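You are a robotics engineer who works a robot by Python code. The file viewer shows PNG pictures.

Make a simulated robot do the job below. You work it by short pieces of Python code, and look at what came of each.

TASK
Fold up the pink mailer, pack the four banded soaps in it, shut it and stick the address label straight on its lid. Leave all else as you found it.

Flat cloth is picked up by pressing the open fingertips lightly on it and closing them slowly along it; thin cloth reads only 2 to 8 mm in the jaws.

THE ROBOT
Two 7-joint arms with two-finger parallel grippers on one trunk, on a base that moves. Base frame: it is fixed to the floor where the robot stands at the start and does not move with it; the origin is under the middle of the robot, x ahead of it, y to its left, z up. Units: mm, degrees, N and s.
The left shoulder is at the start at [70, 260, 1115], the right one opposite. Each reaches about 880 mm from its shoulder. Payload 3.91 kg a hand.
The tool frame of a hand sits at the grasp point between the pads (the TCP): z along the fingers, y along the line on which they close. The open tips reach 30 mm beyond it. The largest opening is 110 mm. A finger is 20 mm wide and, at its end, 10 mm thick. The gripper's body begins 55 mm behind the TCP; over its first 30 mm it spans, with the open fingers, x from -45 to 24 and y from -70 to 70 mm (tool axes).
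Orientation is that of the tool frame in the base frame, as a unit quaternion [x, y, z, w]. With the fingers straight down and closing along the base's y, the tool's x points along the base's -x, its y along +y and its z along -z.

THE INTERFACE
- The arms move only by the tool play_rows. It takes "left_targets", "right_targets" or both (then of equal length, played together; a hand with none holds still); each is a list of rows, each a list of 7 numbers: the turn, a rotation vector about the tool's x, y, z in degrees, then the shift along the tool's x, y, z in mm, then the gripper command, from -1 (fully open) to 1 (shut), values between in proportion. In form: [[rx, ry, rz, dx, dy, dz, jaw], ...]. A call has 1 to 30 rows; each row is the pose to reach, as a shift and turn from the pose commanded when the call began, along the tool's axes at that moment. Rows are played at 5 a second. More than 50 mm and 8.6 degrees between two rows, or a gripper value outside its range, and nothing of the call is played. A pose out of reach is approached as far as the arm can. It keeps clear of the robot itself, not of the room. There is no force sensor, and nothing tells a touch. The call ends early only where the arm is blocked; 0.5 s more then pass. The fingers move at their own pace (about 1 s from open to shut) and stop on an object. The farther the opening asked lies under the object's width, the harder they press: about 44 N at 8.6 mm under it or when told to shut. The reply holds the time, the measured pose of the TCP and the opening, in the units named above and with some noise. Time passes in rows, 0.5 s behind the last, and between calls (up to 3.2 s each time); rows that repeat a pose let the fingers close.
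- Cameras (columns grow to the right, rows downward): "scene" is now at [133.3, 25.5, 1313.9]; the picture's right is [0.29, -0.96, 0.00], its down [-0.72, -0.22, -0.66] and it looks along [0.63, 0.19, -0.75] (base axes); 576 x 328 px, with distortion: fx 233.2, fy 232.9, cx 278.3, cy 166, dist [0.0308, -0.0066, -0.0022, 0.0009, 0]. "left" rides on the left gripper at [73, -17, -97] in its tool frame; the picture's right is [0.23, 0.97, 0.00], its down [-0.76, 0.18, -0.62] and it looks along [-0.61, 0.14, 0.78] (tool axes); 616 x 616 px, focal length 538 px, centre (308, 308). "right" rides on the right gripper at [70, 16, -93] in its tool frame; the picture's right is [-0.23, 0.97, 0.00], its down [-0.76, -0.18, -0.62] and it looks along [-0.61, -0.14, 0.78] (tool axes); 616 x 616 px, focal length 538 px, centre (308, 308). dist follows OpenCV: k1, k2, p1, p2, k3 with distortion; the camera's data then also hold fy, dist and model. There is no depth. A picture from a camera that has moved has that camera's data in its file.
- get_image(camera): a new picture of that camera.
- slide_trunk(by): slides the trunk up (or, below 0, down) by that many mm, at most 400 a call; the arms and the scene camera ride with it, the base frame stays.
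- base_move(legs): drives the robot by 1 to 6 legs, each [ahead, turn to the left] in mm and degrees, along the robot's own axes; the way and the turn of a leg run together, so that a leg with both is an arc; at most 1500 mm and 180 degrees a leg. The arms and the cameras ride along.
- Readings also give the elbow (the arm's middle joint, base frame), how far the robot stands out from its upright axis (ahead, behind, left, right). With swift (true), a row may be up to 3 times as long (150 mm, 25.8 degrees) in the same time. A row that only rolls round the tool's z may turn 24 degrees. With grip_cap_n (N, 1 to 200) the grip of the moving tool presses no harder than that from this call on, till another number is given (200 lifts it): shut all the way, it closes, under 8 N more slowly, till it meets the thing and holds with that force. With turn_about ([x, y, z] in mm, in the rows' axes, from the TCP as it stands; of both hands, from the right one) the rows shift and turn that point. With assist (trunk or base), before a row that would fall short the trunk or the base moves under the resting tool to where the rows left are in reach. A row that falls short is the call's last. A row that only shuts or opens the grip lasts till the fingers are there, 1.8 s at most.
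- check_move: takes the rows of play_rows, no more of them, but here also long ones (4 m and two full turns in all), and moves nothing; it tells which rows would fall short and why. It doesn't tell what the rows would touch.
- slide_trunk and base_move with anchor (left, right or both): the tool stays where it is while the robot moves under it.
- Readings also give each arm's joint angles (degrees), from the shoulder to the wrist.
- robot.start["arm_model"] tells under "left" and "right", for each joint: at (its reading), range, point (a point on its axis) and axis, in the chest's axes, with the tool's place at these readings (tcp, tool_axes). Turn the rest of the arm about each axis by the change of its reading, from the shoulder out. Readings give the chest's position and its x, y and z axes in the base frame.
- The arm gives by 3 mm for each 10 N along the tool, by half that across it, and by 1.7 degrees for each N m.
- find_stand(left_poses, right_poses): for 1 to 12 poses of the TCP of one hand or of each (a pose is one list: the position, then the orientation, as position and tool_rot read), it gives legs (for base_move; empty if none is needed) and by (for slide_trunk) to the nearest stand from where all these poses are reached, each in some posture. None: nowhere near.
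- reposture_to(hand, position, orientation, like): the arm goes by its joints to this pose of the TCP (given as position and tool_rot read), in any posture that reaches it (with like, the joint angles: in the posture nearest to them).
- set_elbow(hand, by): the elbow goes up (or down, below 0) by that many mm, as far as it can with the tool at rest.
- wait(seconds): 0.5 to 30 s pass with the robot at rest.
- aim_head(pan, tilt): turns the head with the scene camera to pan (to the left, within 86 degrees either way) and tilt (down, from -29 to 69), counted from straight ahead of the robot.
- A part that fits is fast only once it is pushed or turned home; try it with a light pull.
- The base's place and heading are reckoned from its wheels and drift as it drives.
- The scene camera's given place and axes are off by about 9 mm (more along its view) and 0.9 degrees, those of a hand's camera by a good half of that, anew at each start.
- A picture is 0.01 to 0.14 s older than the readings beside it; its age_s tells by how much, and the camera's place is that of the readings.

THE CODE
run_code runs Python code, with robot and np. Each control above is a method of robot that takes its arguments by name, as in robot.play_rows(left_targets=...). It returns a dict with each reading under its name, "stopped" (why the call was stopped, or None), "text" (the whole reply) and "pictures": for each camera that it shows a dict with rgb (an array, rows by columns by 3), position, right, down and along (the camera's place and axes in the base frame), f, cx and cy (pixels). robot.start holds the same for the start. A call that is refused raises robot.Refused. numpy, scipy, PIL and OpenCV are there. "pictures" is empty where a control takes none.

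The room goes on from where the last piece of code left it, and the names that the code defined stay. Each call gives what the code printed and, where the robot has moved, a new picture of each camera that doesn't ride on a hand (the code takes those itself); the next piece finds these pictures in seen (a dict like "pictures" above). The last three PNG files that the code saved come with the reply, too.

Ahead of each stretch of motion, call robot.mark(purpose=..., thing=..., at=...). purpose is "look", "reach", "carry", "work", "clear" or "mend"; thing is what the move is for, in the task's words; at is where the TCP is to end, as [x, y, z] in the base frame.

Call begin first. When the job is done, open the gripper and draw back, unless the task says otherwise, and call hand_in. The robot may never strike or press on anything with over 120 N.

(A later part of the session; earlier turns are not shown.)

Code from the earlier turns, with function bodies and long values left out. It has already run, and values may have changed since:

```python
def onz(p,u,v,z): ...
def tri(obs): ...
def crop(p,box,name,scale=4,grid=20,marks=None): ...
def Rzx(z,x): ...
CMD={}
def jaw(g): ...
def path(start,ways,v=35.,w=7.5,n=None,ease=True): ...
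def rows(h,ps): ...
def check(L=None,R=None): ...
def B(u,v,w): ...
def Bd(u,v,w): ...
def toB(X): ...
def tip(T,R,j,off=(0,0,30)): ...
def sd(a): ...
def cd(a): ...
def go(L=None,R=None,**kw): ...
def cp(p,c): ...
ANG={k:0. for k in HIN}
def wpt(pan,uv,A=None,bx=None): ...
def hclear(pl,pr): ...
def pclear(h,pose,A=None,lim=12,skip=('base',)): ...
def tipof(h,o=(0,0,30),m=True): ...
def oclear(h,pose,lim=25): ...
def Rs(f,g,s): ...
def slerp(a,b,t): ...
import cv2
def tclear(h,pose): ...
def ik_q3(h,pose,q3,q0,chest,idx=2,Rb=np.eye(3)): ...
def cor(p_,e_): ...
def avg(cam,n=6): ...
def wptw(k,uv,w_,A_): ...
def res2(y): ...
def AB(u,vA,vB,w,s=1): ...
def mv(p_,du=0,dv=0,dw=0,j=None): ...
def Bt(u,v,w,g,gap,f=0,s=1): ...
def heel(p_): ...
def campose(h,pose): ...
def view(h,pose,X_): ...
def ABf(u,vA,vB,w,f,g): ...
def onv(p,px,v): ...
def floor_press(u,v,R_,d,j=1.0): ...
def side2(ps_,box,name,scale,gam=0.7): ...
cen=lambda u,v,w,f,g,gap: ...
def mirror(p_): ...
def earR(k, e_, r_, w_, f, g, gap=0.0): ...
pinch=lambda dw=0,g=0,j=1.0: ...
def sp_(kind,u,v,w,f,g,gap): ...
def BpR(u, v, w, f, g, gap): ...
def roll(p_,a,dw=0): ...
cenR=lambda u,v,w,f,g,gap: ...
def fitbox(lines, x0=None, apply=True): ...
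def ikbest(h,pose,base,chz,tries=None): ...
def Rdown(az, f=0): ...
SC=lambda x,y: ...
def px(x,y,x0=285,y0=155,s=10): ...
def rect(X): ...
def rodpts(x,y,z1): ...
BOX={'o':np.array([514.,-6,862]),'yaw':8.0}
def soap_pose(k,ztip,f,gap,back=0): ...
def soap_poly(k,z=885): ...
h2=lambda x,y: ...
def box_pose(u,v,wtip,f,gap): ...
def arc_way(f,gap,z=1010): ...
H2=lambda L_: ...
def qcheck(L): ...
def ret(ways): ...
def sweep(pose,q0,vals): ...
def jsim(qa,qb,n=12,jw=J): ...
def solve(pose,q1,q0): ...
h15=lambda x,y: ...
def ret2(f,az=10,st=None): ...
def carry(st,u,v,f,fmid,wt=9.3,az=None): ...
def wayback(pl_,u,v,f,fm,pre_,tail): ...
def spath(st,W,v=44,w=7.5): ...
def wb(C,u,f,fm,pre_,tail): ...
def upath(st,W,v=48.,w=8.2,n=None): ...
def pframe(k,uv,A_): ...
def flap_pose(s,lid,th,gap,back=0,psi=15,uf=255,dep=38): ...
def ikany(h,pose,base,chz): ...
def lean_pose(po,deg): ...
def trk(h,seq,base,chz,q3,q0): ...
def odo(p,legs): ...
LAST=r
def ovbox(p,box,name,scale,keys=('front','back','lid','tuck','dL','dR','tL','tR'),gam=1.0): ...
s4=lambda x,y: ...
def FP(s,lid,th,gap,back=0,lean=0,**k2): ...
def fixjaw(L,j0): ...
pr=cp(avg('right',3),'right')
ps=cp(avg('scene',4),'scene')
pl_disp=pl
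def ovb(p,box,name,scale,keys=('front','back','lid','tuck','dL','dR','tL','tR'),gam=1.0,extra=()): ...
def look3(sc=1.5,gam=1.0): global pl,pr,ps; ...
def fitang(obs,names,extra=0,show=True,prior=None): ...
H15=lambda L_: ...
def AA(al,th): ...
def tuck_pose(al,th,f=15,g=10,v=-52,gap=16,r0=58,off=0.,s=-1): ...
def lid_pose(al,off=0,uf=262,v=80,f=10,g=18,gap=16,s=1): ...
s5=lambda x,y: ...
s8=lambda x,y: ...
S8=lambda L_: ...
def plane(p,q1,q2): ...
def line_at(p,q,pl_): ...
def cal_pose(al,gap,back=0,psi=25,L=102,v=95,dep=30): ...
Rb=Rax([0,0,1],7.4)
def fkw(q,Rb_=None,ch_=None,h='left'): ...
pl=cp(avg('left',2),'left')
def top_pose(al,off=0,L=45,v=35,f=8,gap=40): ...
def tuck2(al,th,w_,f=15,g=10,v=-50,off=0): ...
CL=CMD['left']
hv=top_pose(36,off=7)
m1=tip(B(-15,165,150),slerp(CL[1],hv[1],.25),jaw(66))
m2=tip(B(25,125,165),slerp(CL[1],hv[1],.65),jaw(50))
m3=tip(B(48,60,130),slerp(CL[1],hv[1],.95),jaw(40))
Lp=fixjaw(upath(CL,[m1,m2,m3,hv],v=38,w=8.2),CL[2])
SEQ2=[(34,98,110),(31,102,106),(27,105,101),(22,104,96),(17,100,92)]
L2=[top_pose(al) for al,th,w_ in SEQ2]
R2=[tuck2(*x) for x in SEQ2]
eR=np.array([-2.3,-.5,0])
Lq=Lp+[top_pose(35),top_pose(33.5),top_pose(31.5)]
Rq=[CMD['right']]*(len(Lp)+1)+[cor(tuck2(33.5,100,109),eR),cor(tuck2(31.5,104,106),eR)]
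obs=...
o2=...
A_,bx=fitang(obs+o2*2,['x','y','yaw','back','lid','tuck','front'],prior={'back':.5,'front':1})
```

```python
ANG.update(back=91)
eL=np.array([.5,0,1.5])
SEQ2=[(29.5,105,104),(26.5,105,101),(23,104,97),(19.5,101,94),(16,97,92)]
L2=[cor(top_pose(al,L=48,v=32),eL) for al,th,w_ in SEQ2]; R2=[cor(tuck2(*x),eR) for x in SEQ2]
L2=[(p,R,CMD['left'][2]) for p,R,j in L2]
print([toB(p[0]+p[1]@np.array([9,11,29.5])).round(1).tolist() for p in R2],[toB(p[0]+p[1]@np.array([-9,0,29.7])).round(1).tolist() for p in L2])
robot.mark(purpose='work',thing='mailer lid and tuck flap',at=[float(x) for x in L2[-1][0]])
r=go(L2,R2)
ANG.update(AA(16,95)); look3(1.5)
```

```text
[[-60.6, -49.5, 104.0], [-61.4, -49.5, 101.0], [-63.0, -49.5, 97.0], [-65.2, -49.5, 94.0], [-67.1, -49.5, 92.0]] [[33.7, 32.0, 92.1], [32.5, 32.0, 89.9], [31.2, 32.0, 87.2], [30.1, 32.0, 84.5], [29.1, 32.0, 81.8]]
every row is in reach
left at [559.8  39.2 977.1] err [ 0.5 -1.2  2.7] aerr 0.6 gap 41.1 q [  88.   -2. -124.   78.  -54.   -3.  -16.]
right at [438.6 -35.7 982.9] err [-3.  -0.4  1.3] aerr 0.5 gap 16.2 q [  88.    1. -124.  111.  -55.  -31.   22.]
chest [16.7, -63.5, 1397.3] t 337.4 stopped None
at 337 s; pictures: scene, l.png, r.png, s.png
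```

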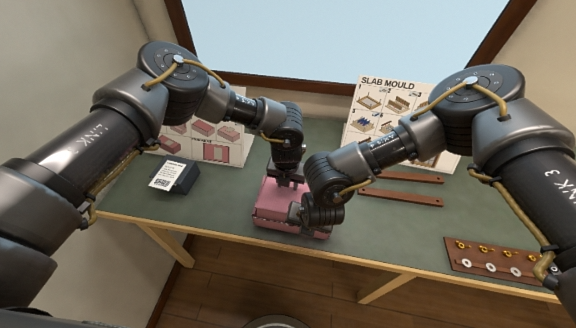

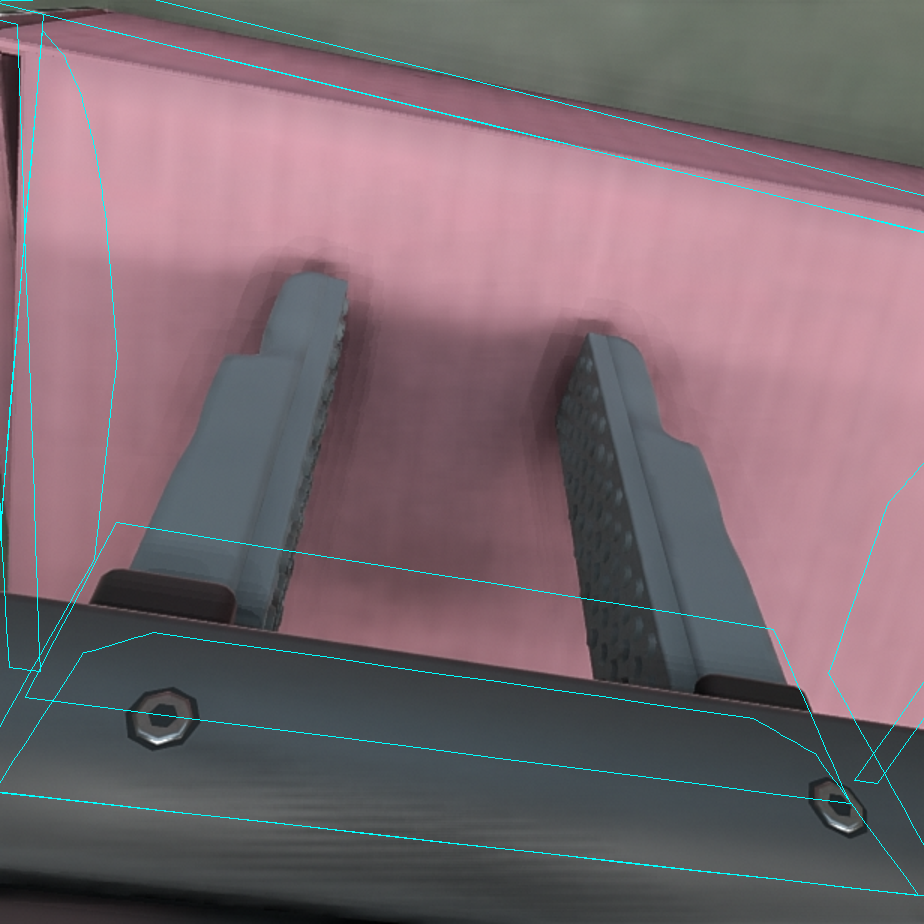

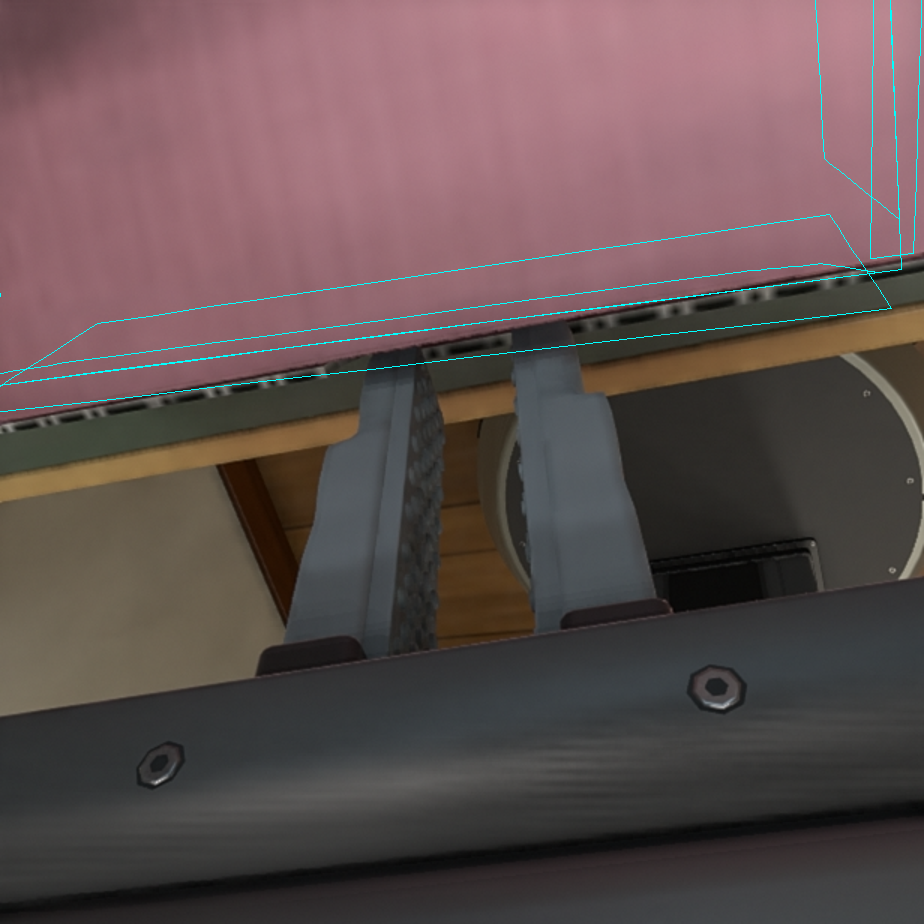

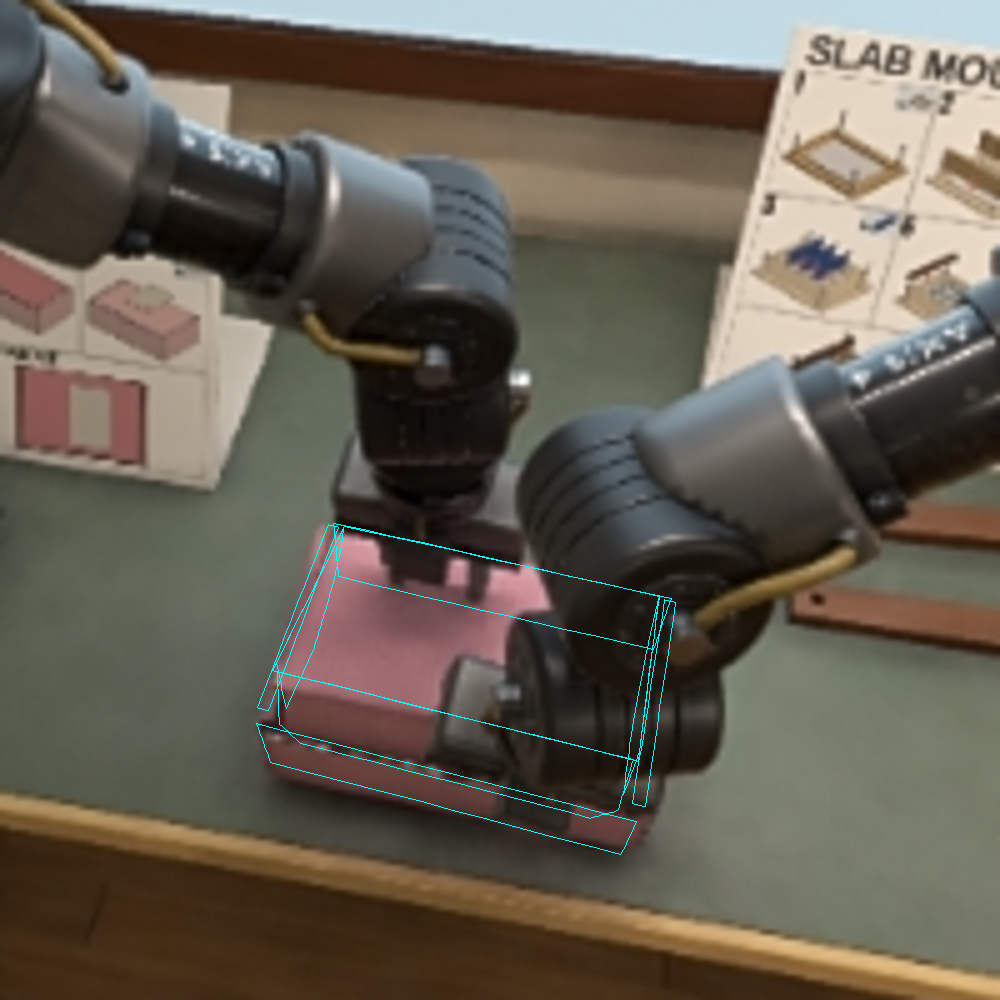

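```python
obs=[(pl,'lid',((145.5,100,-.9),(145.5,-100,-.9)),H15([(25,50),(500,134),(920,211)])),
(pl,'box',((77.5,100,0),(77.5,-100,0)),H15([(115,11),(920,168)])),
(pl,'lid',((150,110,-.9),(280,110,-.9)),H15([(20,60),(8,560)])),
(pr,'lid',((292,100,-.9),(292,-100,-.9)),H15([(3,420),(450,338),(920,254)])),
(pr,'front',((-146,100),(-146,-100)),H15([(10,428),(300,376),(650,314),(915,269)]))]
o2=[(ps,'lid',((292,100,-.9),(292,-100,-.9)),[s5(290,688),s5(430,714)])]
A_,bx=fitang(obs+o2*2,['x','y','yaw','back','lid','front'],prior={'back':1,'front':1,'lid':1})
ANG.update(A_); BOX.update(bx); print('alpha',180-ANG['back']-ANG['lid'],tipof('right',(9,11,29.5)),tipof('left',(-9,0,29.7)))
JL_=CMD['left'][2]; Lc_=CMD['left']; Rc_=CMD['right']
Lq=[(Lc_[0]+Bd(-du,0,-dw),Lc_[1],JL_) for du,dw in((.4,2),(.8,4.5),(1.1,7),(1.3,9),(1.4,10),(1.4,10),(1.4,10),(1.4,8),(1.4,2),(1.4,-8))]
Rr=Rs(12,6,-1)
def rp(u,v,w_,t=1): return cor(tip(B(u,v,w_),slerp(Rc_[1],Rr,t),jaw(16),off=(-9,11,29.5)),np.array([-2.3,-.5,.5]))
t0=tipof('right',(-9,11,29.5)); print(t0)
Rq=[rp(t0[0]-7,t0[1],t0[2]+1,.1),rp(t0[0]-12,t0[1]-3,t0[2]+8,.3),rp(t0[0]-8,-60,108,.6),rp(-72,-64,108,.9),rp(-60,-66,100),rp(-59,-66,86),rp(-59,-66,76),rp(-59,-66,70),rp(-59,-66,67.5),rp(-59,-66,67.5)]
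print([hclear(a,b)[0] for a,b in zip(Lq,Rq)])
robot.mark(purpose='work',thing='mailer lid',at=[float(x) for x in Rq[-1][0]])
r=go(Lq,Rq); print(tipof('right',(-9,11,29.5)))
ANG.update(AA(0,85)); look3(1.5)
```

```text
{'x': np.float64(525.8), 'y': np.float64(7.7), 'yaw': np.float64(2.6), 'back': np.float64(92.8), 'lid': np.float64(73.0), 'front': np.float64(85.1)} [ -3.   -7.9 -10.4   1.5  -2.2  -0.3   0.4   9.1   7.2   6.6   3.    0.8  -1.3  -1.7  -0.2  -0.7  -0.2  -0.7   0.   -0.    0.    1.8  -0.    0.6]
alpha 14.21465726127009 [-72.9 -45.9  93.2] [30.9 30.1 84.4]
[-90.3 -45.   88.7]
[24.6, 26.5, 37.3, 19.4, 7.9, 8.9, 9.7, 10.8, 12.1, 13.6]
every row is in reach
left at [557.5  39.8 984. ] err [-0.4 -0.5  1.6] aerr 0.3 gap 40.8 q [  88.   -1. -124.   79.  -54.   -3.  -15.]
right at [473.2 -53.5 962.6] err [-1.1 -1.   1.9] aerr 0.3 gap 16.2 q [  86.    4. -126.  103.  -52.  -24.   10.]
chest [18.0, -63.9, 1402.4] t 339.7 stopped None
[-57.8 -66.4  68.9]
at 340 s; pictures: scene, l.png, r.png, s.png
```

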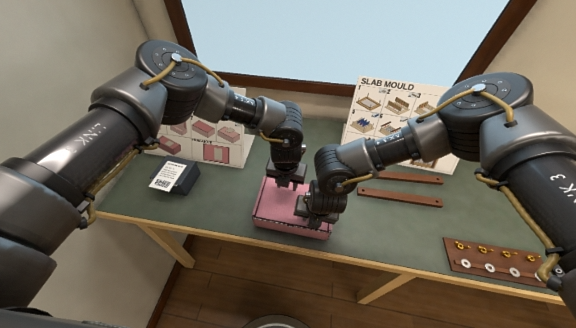

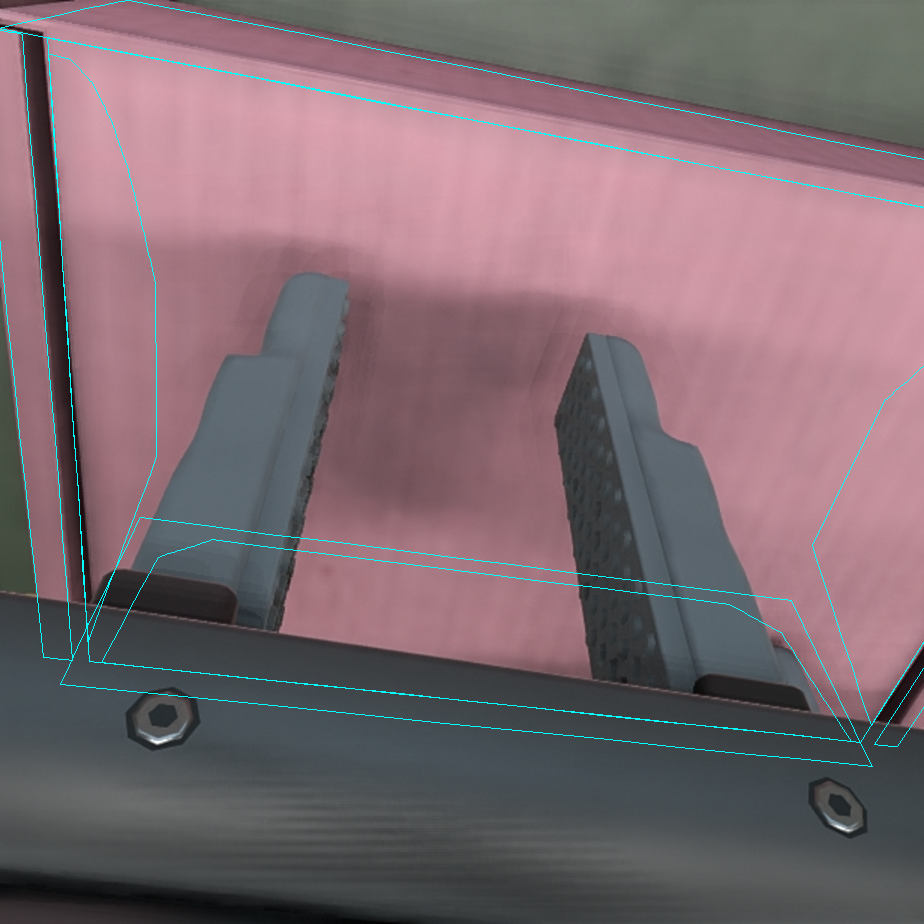

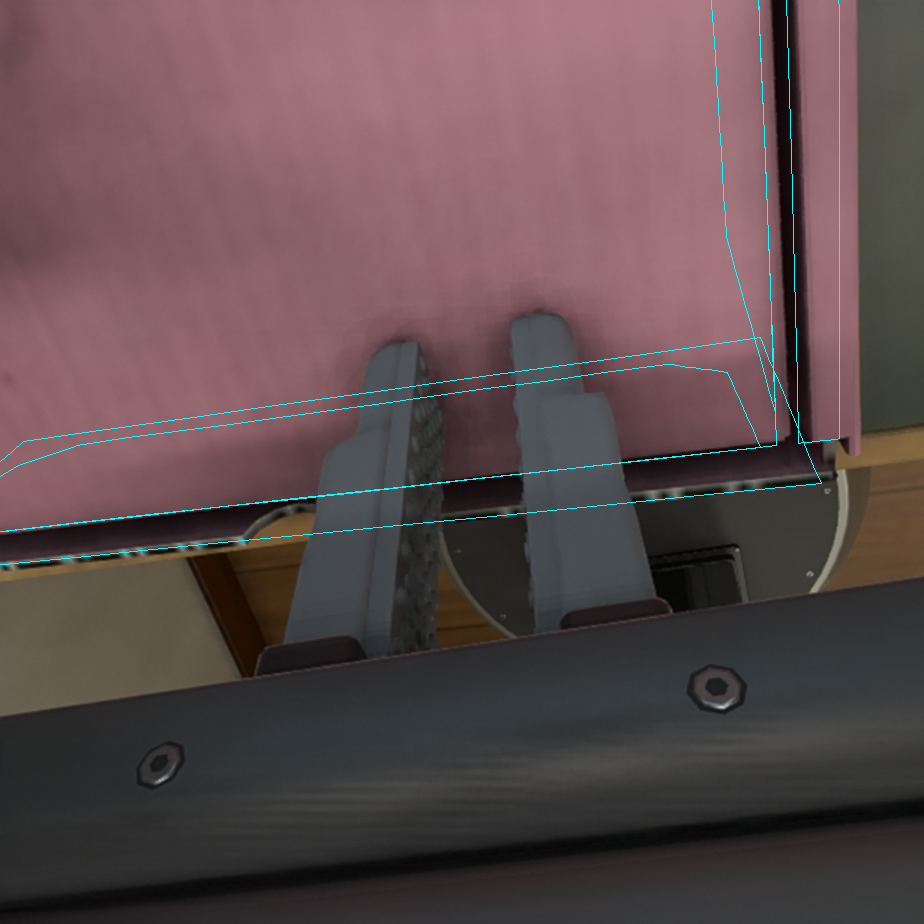

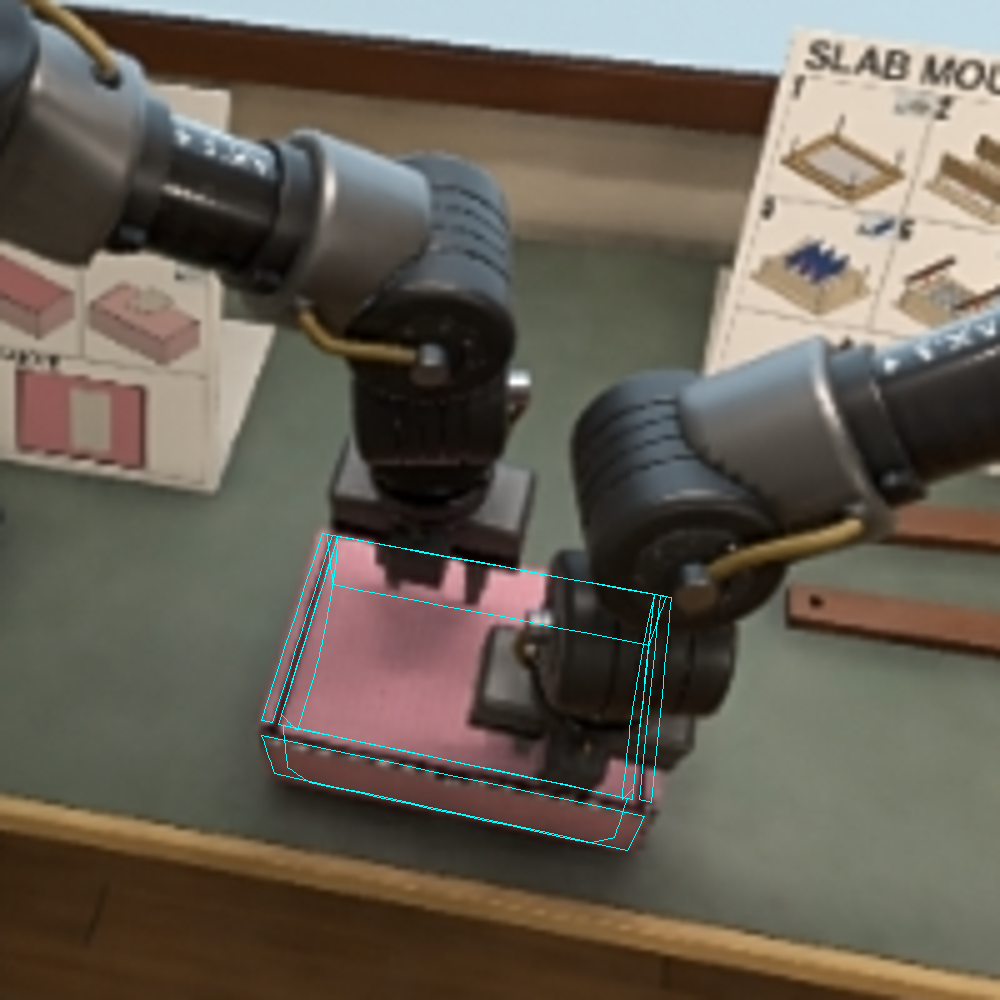

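```python
ps=cp(avg('scene',10),'scene')
crop(ps,(135,145,215,215),'s.png',12,10)
crop(pl_disp,(190,290,390,460),'l.png',5,20)
crop(pl_disp,(20,160,150,370),'a.png',5,20)
```

```text
at 340 s; pictures: s.png, l.png, a.png
```

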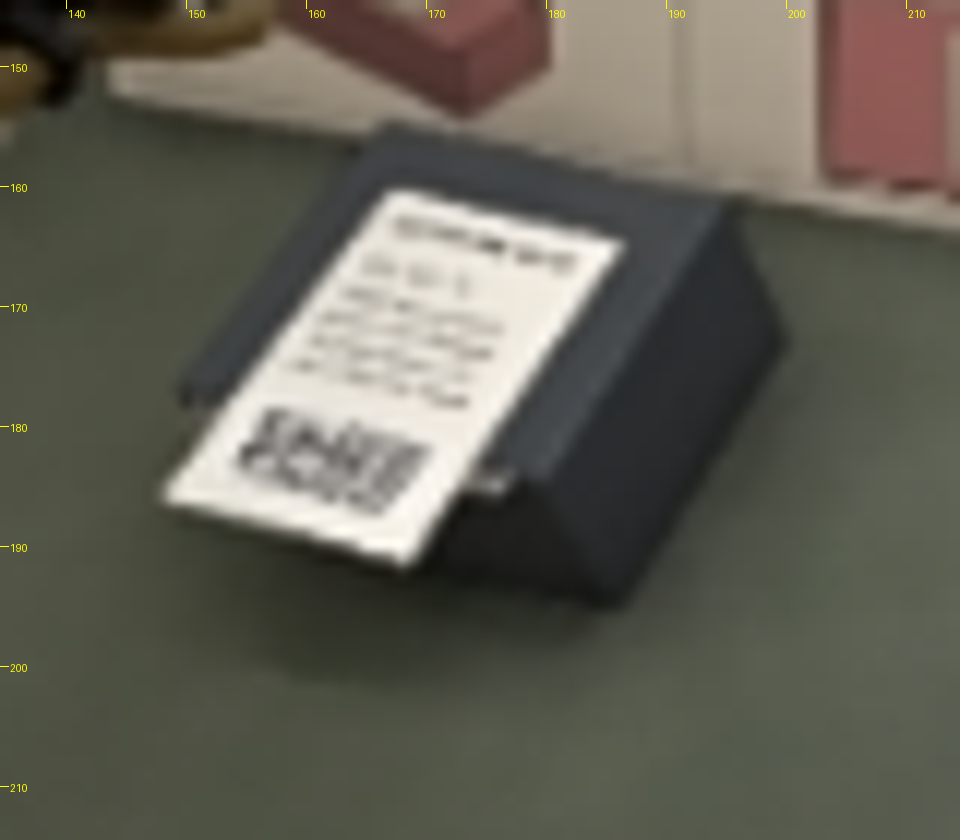

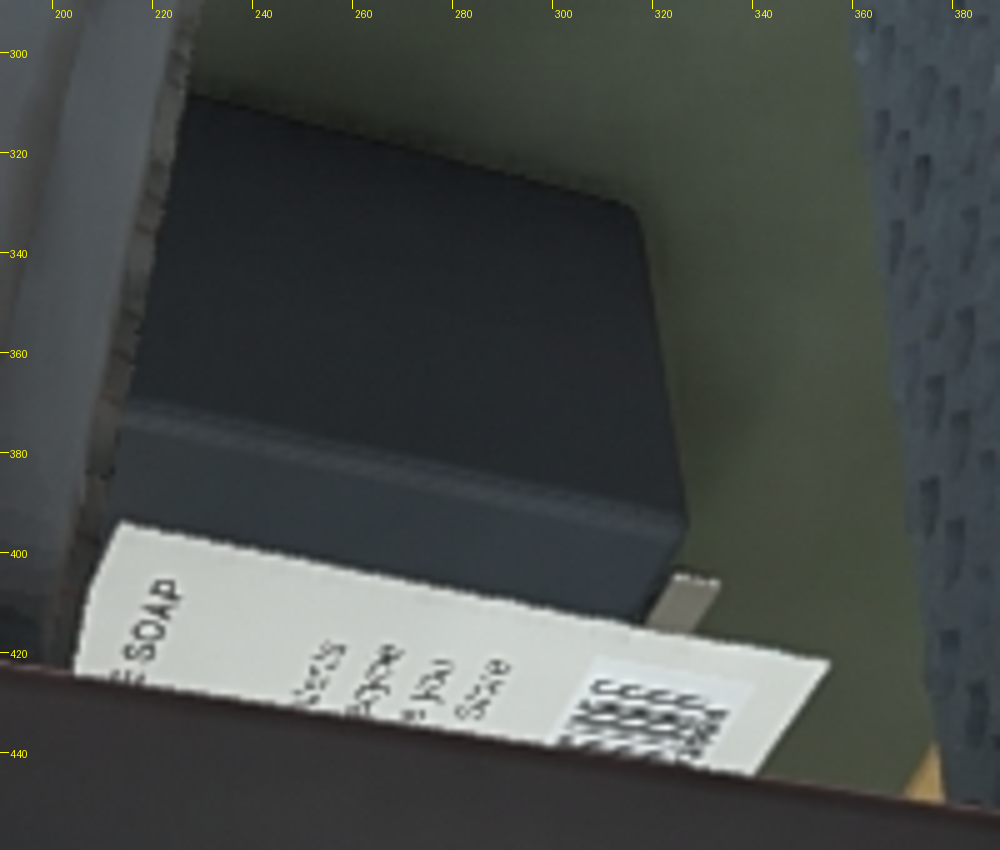

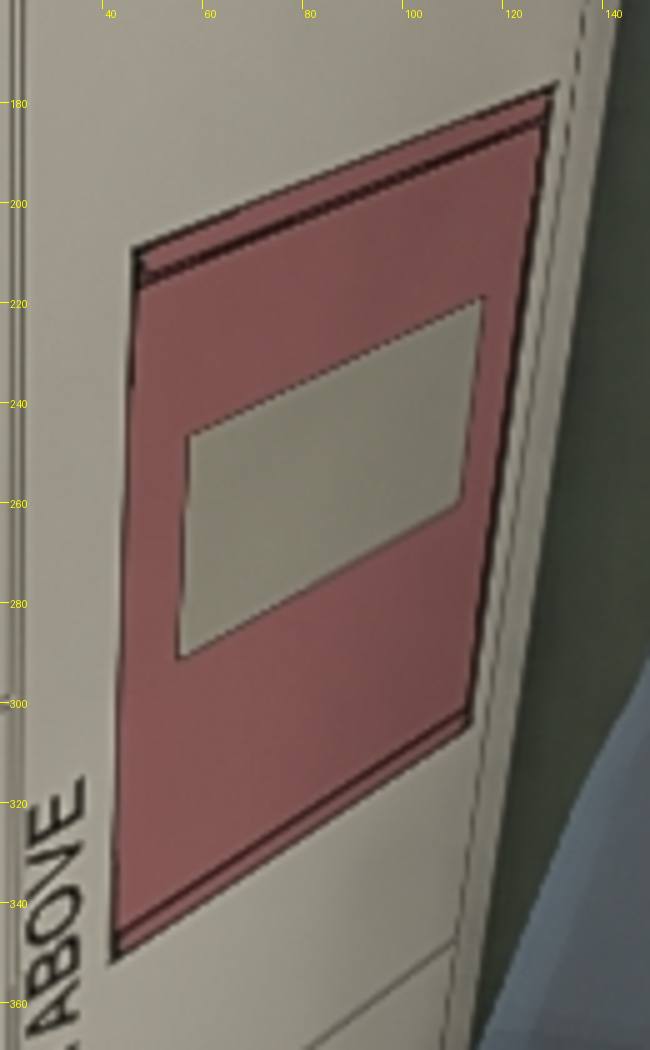

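```python
Hm=cv2.getPerspectiveTransform(np.float32([(131,246),(556,84),(470,725),(111,963)]),np.float32([(77.6,-121.5),(-77.6,-121.5),(-77.6,121.5),(77.6,121.5)]))
q=cv2.perspectiveTransform(np.float32([[(188,437),(484,295),(461,503),(177,661)]]),Hm)[0]; print(q.round(1),q.mean(0))
sp=lambda x,y:px(x,y,135,145,12); lp=lambda x,y:px(x,y,190,290,5)
print('near right',tri([(ps,*sp(408,569)),(pl_disp,*lp(831,662))]),'far right',tri([(ps,*sp(625,243)),(pl_disp,*lp(121,521))]),'strip',tri([(ps,*sp(503,494)),(pl_disp,*lp(721,581))]))
print('foot',onz(pl_disp,*lp(637,205),860),onz(ps,*sp(622,608),860))
for z in(928,932,936): print(z,[onz(ps,*sp(*q),z).round(1) for q in[(160,499),(408,569),(625,243),(390,189)]],[onz(pl_disp,*lp(*q),z).round(1) for q in[(831,662),(121,521),(721,581),(676,574)]])
```

```text
[[ 56.8 -57.1]
 [-56.8 -58.4]
 [-58.   18.1]
 [ 57.1  18. ]] [ -0.2 -19.8]
near right (array([450.5, 417.4, 929.1]), [0.1, 0.1]) far right (array([566.7, 413.7, 932.9]), [0.9, 0.9]) strip (array([477.3, 402. , 932.6]), [0.7, 0.7])
foot [486.5 391.7 860. ] [486.2 396.2 860. ]
928 [array([453.2, 497.5, 928. ]), array([451. , 418.1, 928. ]), array([570.4, 418.2, 928. ]), array([570.5, 497.8, 928. ])] [array([449.7, 418.7, 928. ]), array([565.3, 417.7, 928. ]), array([474.7, 405.7, 928. ]), array([482. , 406.2, 928. ])]
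932 [array([451.4, 494.2, 932. ]), array([449.2, 415.3, 932. ]), array([567.9, 415.4, 932. ]), array([568. , 494.6, 932. ])] [array([452.5, 414.4, 932. ]), array([566.3, 413.4, 932. ]), array([477.1, 401.6, 932. ]), array([484.3, 402. , 932. ])]
936 [array([449.6, 490.9, 936. ]), array([447.4, 412.5, 936. ]), array([565.4, 412.6, 936. ]), array([565.5, 491.3, 936. ])] [array([455.3, 410.1, 936. ]), array([567.4, 409.1, 936. ]), array([479.4, 397.5, 936. ]), array([486.6, 397.9, 936. ])]
at 340 s; pictures: none, as the robot has not moved
```

```python
def Rlab(az,pitch): return Rzx([cd(az)*cd(pitch),sd(az)*cd(pitch),-sd(pitch)],[sd(az),-cd(az),0])
LAB=dict(near=np.array([450.5,454.5,930.5]),az=-.7)
def lab_pose(ins,gap,pitch=18,dz=0): return tip(LAB['near']+np.array([cd(LAB['az']),sd(LAB['az']),0])*ins+[0,0,dz],Rlab(LAB['az'],pitch),jaw(gap))
apB=lab_pose(-32,38,dz=6); grB=lab_pose(16,30,dz=-1)
put=tip(B(-41,-20,82),Rlab(BOX['yaw'],18),1.)
print(tclear('left',grB),oclear('left',grB,15),tclear('left',put),pclear('left',put,lim=10))
CL=CMD['left']
m1=tip(B(20,110,150),slerp(CL[1],apB[1],.15),CL[2]); m2=tip(np.array([480,300,1030.]),slerp(CL[1],apB[1],.55),CL[2]); m3=tip(np.array([420,430,975.]),slerp(CL[1],apB[1],.92),CL[2])
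apB=(apB[0],apB[1],CL[2])
Lp=upath(CL,[m1,m2,m3,apB],v=44,w=8.2); print(len(Lp))
print([(i,oclear('left',p,25),min(tclear('left',p).values())) for i,p in enumerate(Lp) if oclear('left',p,25) or min(tclear('left',p).values())<25])
sb=tip(B(40,-60,150),Rs(12,6,-1),jaw(40)); CR=CMD['right']
Rp=[(CR[0]+[0,0,dz],CR[1],CR[2]) for dz in(4,12,24)]; Rp+=fixjaw(upath(Rp[-1],[sb],n=8),CR[2])
print([hclear(a,b)[0] for a,b in zip(Lp,Rp)])
more=[grB,(grB[0]+[-30,0,40],grB[1],1.),(put[0]+[0,150,60],put[1],1.),put]
r=check(Lp+more,Rp)
for po in(grB,put): print(ikany('left',po,(17,-63,7.4),1400))
```

```text
{'f+': 46, 'f-': 84, 'body': 29, 'cam': 105, 'wrist': 109} {'f+/disp': 12.0, 'f-/disp': 10.8} {'f+': 74, 'f-': 84, 'body': 50, 'cam': 122, 'wrist': 133} {'f+/front': 8.3, 'f+/lid': 3.7, 'f+/tuck': 9.6}
16
[]
[8.8, 2.3, 29.3, 54.7, 79.1, 110.3, 142.6, 175.6, 196.0, 223.0, 256.4]
left hand would fall short: row 10, 11, 12, 13, 14, 15, 16, 17, 18, 19 (row 10: the arm can't take that pose from this posture; short by 16.0 mm and 4.0 degrees; another posture of the arm reaches the last pose; with assist the robot looks for a place from which the rows are in reach)
(30, array([ -8.,  55., -35.,  93.,  23.,  -2., 142.]), array([   5.,  500., 1167.]))
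(18, array([ -6.,  -5., -55.,  94.,  52., -15.,  81.]), array([  42.,  143., 1025.]))
at 340 s; pictures: scene
```

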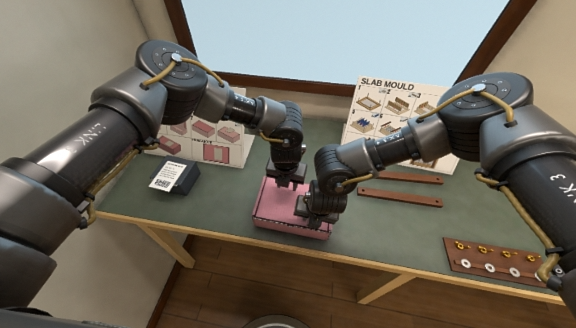

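```python
ch=np.array(LAST['chest position'],float)
def fam(pose,q0,vals,h='left'):
    q=np.array(q0,float)
    for a in vals:
        q,c=ik_q3(h,pose,a,q,ch,Rb=Rb); print('  ',np.round(q),round(c,1),fkw(q,h=h)[0][3].round())
print('label'); fam(grB,[-8,55,-35,93,23,-2,142],[-5,-20,-35,-55,-75,-95,-115,-135])
print('put'); fam(put,[-6,-5,-55,94,52,-15,81],[-5,-20,-35,-55,-75,-95,-115,-135])
```

```text
label
   [-17.  40.  -5.  93.  -2.   0. 127.] 0.0 [ -31.  434. 1113.]
   [-14.  48. -20.  93.  12.  -0. 135.] 0.0 [ -16.  472. 1144.]
   [ -9.  55. -35.  93.  23.  -2. 142.] 0.0 [   6.  498. 1168.]
   [  1.  60. -55.  92.  34.  -4. 148.] 0.0 [  36.  519. 1192.]
   [ 13.  63. -75.  91.  43.  -7. 154.] 0.0 [  66.  530. 1210.]
   [ 26.  63. -95.  90.  51. -11. 159.] 0.0 [  96.  535. 1224.]
   [  38.   62. -115.   88.   59.  -15.  163.] 0.0 [ 128.  535. 1235.]
   [  49.   58. -135.   87.   68.  -20.  168.] 0.0 [ 164.  530. 1243.]
put
   [-25. -38.  -5.  97.  -3.  -4.  51.] 0.0 [ -14.  -42. 1121.]
   [-22. -26. -20.  97.  14.  -5.  60.] 0.0 [ -22.   14. 1082.]
   [-16. -16. -35.  96.  31.  -8.  70.] 0.0 [  -7.   74. 1051.]
   [ -6.  -5. -55.  94.  52. -15.  81.] 0.0 [  42.  143. 1028.]
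   [  7.   1. -75.  91.  70. -25.  91.] 0.0 [ 108.  187. 1027.]
   [ 19.   3. -95.  88.  86. -37.  98.] 0.0 [ 176.  206. 1043.]
   [  31.   -0. -115.   83.  101.  -50.  103.] 0.0 [ 238.  198. 1070.]
   [  40.   -7. -135.   77.  119.  -66.  103.] 0.0 [ 283.  163. 1103.]
at 340 s; pictures: none, as the robot has not moved
```

```python
def Rlab(az,pitch,yaw=0,cam=1):
    f_=np.array([cd(az)*cd(pitch),sd(az)*cd(pitch),-sd(pitch)]); l_=np.array([-sd(az),cd(az),0])
    z=f_*cd(yaw)+l_*sd(yaw); x=cam*(l_*cd(yaw)-f_*sd(yaw)); return Rzx(z,x)
def lab_pose(ins,gap,pitch=18,dz=0,yaw=0,cam=1,side=0): 
    return tip(LAB['near']+np.array([cd(LAB['az']),sd(LAB['az']),0])*ins+[0,side,dz],Rlab(LAB['az'],pitch,yaw,cam),jaw(gap))
for cam_ in(1,-1):
  for yaw in(0,-12,-22):
    apB=lab_pose(-32,38,dz=6,yaw=yaw,cam=cam_,pitch=20); grB=lab_pose(16,30,dz=-1,yaw=yaw,cam=cam_,pitch=20); put=tip(B(-41,-20,82),Rlab(BOX['yaw'],20,yaw,cam_),1.)
    for g_ in(25,45):
        m1=tip(B(10,130,150),Rs(15,g_*.6,1),CL[2]); Rm=slerp(Rs(25,g_,1),apB[1],.35); m2=tip(np.array([470,280,1020.]),Rm,CL[2]); m3=tip(np.array([420,420,975.]),slerp(Rm,apB[1],.8),CL[2])
        L=path(CL,[m1,m2,m3,apB],n=16)+[grB,(grB[0]+[-30,0,40],grB[1],1.),(put[0]+[0,150,60],put[1],1.),put]
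        a={'left_targets':rows('left',L),'right_targets':rows('right',(Rp+[Rp[-1]]*20)[:len(L)])}
        print(cam_,yaw,g_,robot.check_move(**a)['text'][:170])
    if cam_==1:
        fam(grB,[13,63,-75,91,43,-7,-26],[-55,-95]); fam(put,[-6,-5,-55,94,52,-15,-100],[-55,-95])
```

```text
1 0 25 every row is in reach
1 0 45 every row is in reach
   [  2.  61. -55.  93.  32.  -6. -31.] 0.0 [  37.  523. 1198.]
   [ 27.  64. -95.  91.  49. -12. -21.] 0.0 [  96.  539. 1230.]
   [  -5.   -5.  -55.   95.   53.  -18. -100.] 0.0 [  44.  142. 1028.]
   [ 20.   3. -95.  89.  86. -39. -83.] 0.0 [ 180.  206. 1044.]
1 -12 25 every row is in reach
1 -12 45 every row is in reach
   [  4.  63. -55.  86.  24.  10. -25.] 0.0 [  44.  532. 1213.]
   [ 29.  66. -95.  84.  43.   5. -14.] 0.0 [  96.  544. 1241.]
   [ -3.   5. -55. 101.  39. -23. -89.] 0.0 [  48.  207. 1023.]
   [ 22.  13. -95.  97.  69. -37. -71.] 0.0 [ 182.  272. 1052.]
1 -22 25 every row is in reach
1 -22 45 every row is in reach
   [  8.  63. -55.  79.  18.  25. -24.] 0.0 [  55.  533. 1214.]
   [ 30.  65. -95.  76.  40.  20.  -9.] 0.0 [ 102.  543. 1240.]
   [ -0.  13. -55. 103.  26. -24. -77.] 0.0 [  62.  262. 1027.]
   [ 24.  20. -95. 101.  55. -33. -59.] 0.0 [ 189.  321. 1068.]
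-1 0 25 left hand would fall short: row 12, 13, 14, 15, 16, 17, 18, 19, 20 (row 12: joint 3, 7 at its end (1 is at the shoulder); short by 6.0 mm and 3.0 degrees; another posture
-1 0 45 left hand would fall short: row 13, 14, 15, 16, 17, 18, 19, 20 (row 13: joint 3, 7 at its end (1 is at the shoulder); short by 17.0 mm and 7.0 degrees; another posture of
-1 -12 25 left hand would fall short: row 13, 14, 15, 16, 17, 18, 19, 20 (row 13: joint 3, 7 at its end (1 is at the shoulder); short by 24.0 mm and 9.0 degrees; another posture of
-1 -12 45 left hand would fall short: row 13, 14, 15, 16, 17, 18, 19, 20 (row 13: joint 3, 7 at its end (1 is at the shoulder); short by 9.0 mm and 4.0 degrees; another posture of 
-1 -22 25 left hand would fall short: row 13, 14, 15, 16, 17, 18, 19, 20 (row 13: joint 3, 7 at its end (1 is at the shoulder); short by 12.0 mm and 5.0 degrees; another posture of
-1 -22 45 left hand would fall short: row 14, 15, 16, 17, 18, 19, 20 (row 14: joint 3, 7 at its end (1 is at the shoulder); short by 27.0 mm and 11.0 degrees; another posture of th
at 340 s; pictures: scene
```

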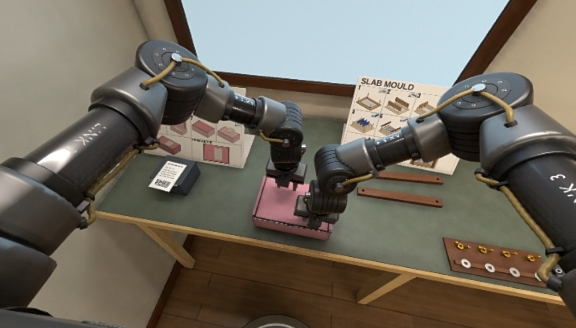

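```python
YW=-10; PT=20
apB=lab_pose(-28,40,dz=8,yaw=YW,pitch=PT,side=6); apB=(apB[0],apB[1],CL[2])
m1=tip(B(22,130,135),Rs(15,15,1),CL[2]); Rm=slerp(Rs(25,25,1),apB[1],.35); m2=tip(np.array([470,290,1005.]),Rm,CL[2]); m3=tip(np.array([418,425,965.]),slerp(Rm,apB[1],.85),CL[2])
Lp=upath(CL,[m1,m2,m3,apB],v=44,w=8.2); print(len(Lp))
print([(i,oclear('left',p,25),min(tclear('left',p).values())) for i,p in enumerate(Lp) if oclear('left',p,25) or min(tclear('left',p).values())<25])
Rp=[CR]*2+[(CR[0]+[0,0,dz],CR[1],CR[2]) for dz in(5,16)]; Rp+=fixjaw(upath(Rp[-1],[sb],n=7),CR[2])
print([hclear(a,b)[0] for a,b in zip(Lp,Rp)])
robot.mark(purpose='reach',thing='address label',at=[float(x) for x in lab_pose(16,30,yaw=YW,pitch=PT)[0]])
r=go(Lp,Rp); print(LAST['left_elbow'],LAST['stands out'])
pl=cp(avg('left',3),'left'); pr=cp(avg('right',3),'right'); ps=cp(avg('scene',6),'scene')
labp=[np.array(x) for x in([450.5,416.5,930],[451.5,492.5,930],[566.5,490.5,932.5],[565.5,414.5,932.5])]
ovb(pl,(0,0,616,616),'l.png',2,keys=(),extra=[labp]); ovb(pr,(0,0,616,616),'r.png',1.5); ovb(ps,(235,160,345,255),'s.png',10)
```

```text
16
[]
[12.4, 17.9, 57.4, 97.7, 136.7, 175.5, 213.2, 251.2, 282.7, 311.4, 337.3]
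every row is in reach
left at [394.  467.6 951. ] err [-0.8  1.2  2.4] aerr 0.6 gap 40.8 q [  40.   69. -120.   89.   58.   -0.  -12.]
right at [ 560.2  -53.9 1040.2] err [-2.2 -0.  -1. ] aerr 0.2 gap 40.1 q [  96.    7. -122.   95.  -53.   -9.    1.]
chest [17.1, -63.6, 1400.1] t 343.4 stopped None
[102.5, 553.8, 1268.2] [613.0, 284.0, 673.0, 349.0]
at 343 s; pictures: scene, l.png, r.png, s.png
```

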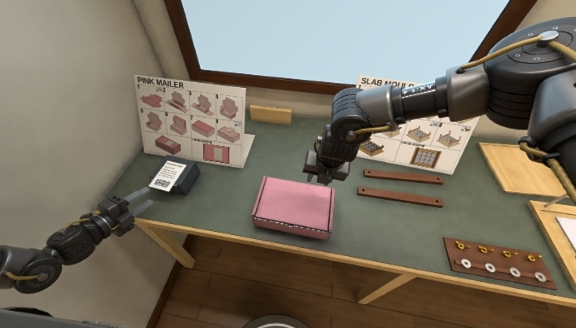

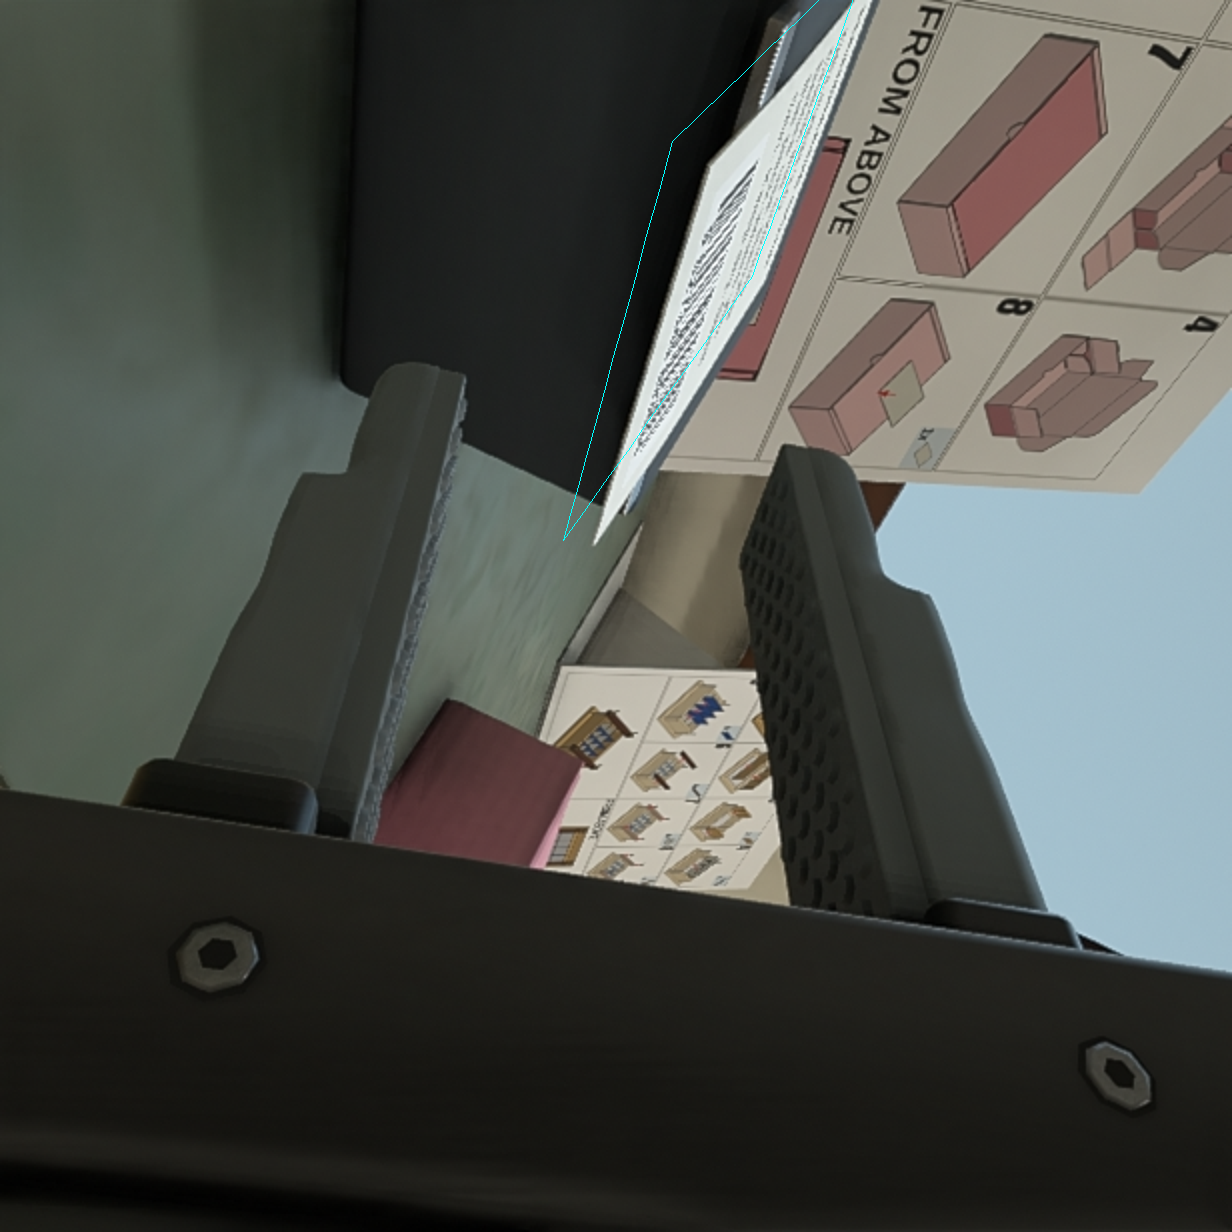

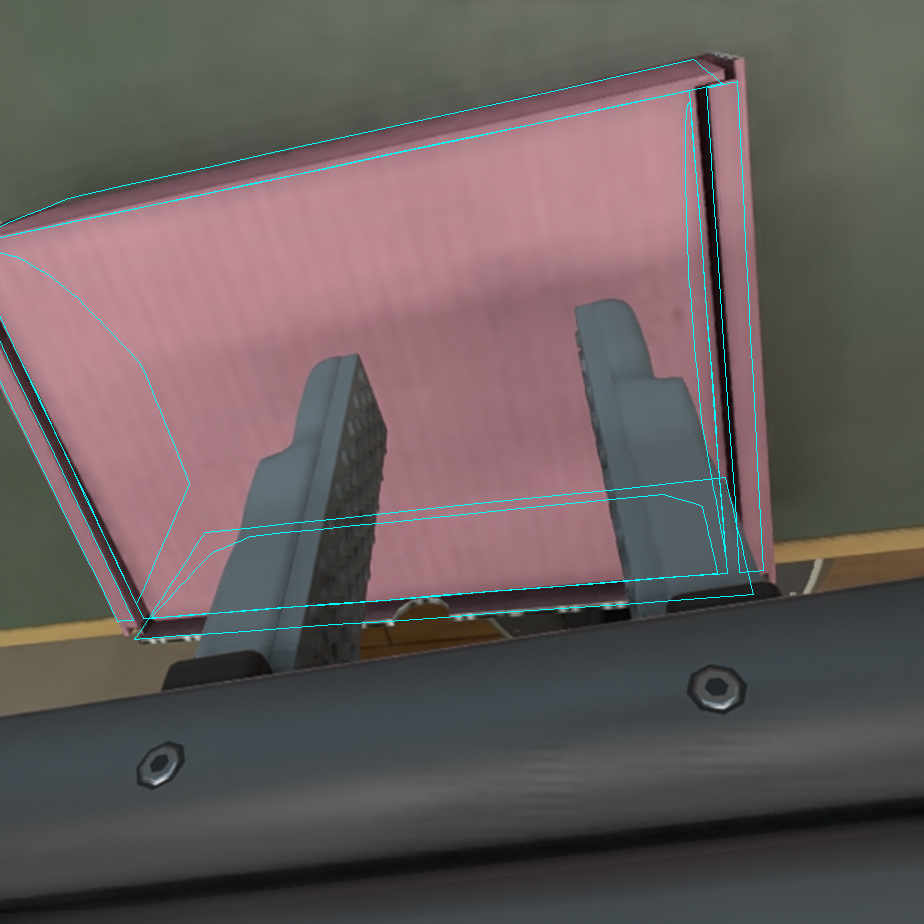

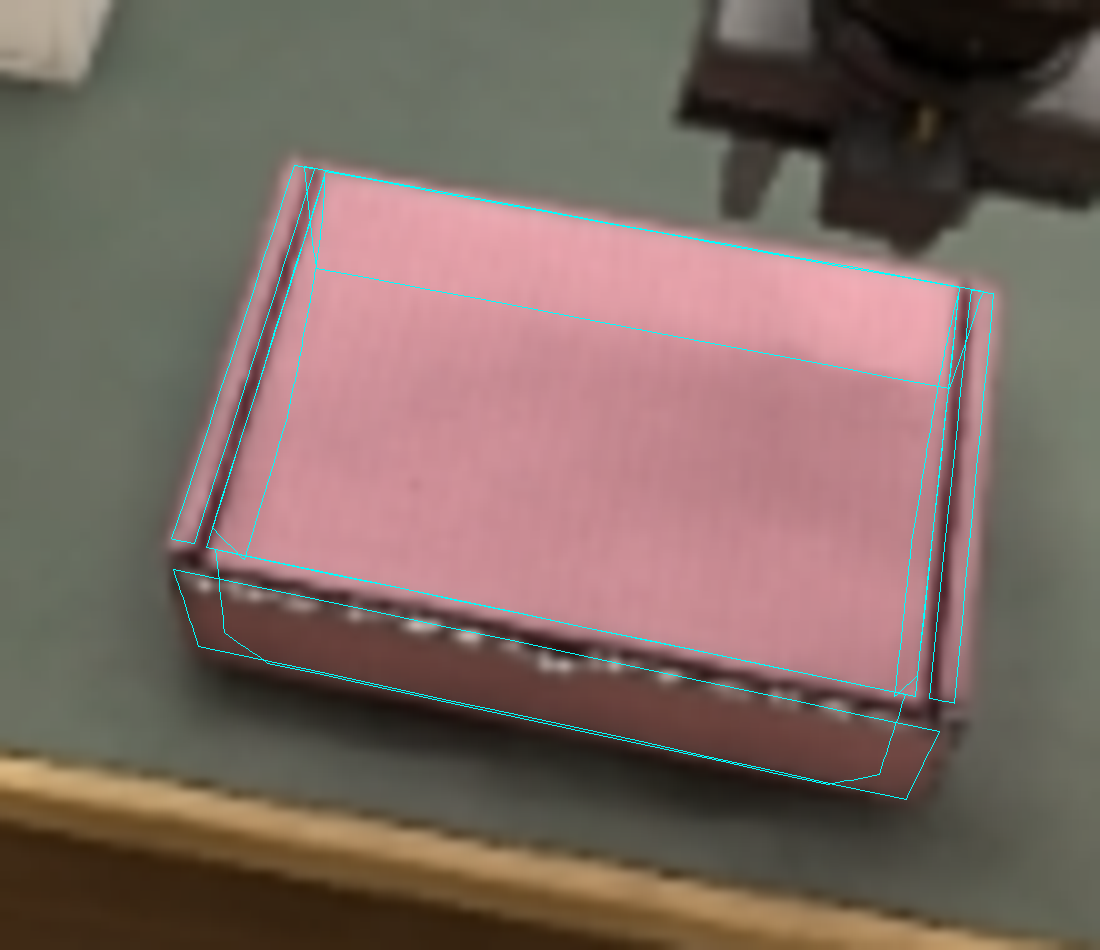

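```python
crop(ps,(135,145,215,215),'s.png',12,10)
A1=tri([(pl,*h2(594,546)),(ps,*sp(408,569)),(pl_disp,*lp(831,662))]); A2=tri([(pl,*h2(708,167)),(ps,*sp(160,499))]); print(A1,A2)
print([onz(pl,*h2(*q),934.5).round(1) for q in[(594,546),(708,167)]], tri([(pl,*h2(625,513)),(pl_disp,*lp(721,581))]))
crop(pl,(270,0,470,300),'l.png',4,20); crop(pl,(370,120,500,250),'a.png',7,20)
```

```text
(array([451.3, 415.3, 932.8]), [3.1, 2.8, 1.6]) (array([449.9, 491.4, 935.4]), [0.7, 0.7])
[array([457.5, 411.4, 934.5]), array([457.1, 488.4, 934.5])] (array([479. , 400.7, 934.1]), [1.3, 1.3])
at 343 s; pictures: s.png, l.png, a.png
```

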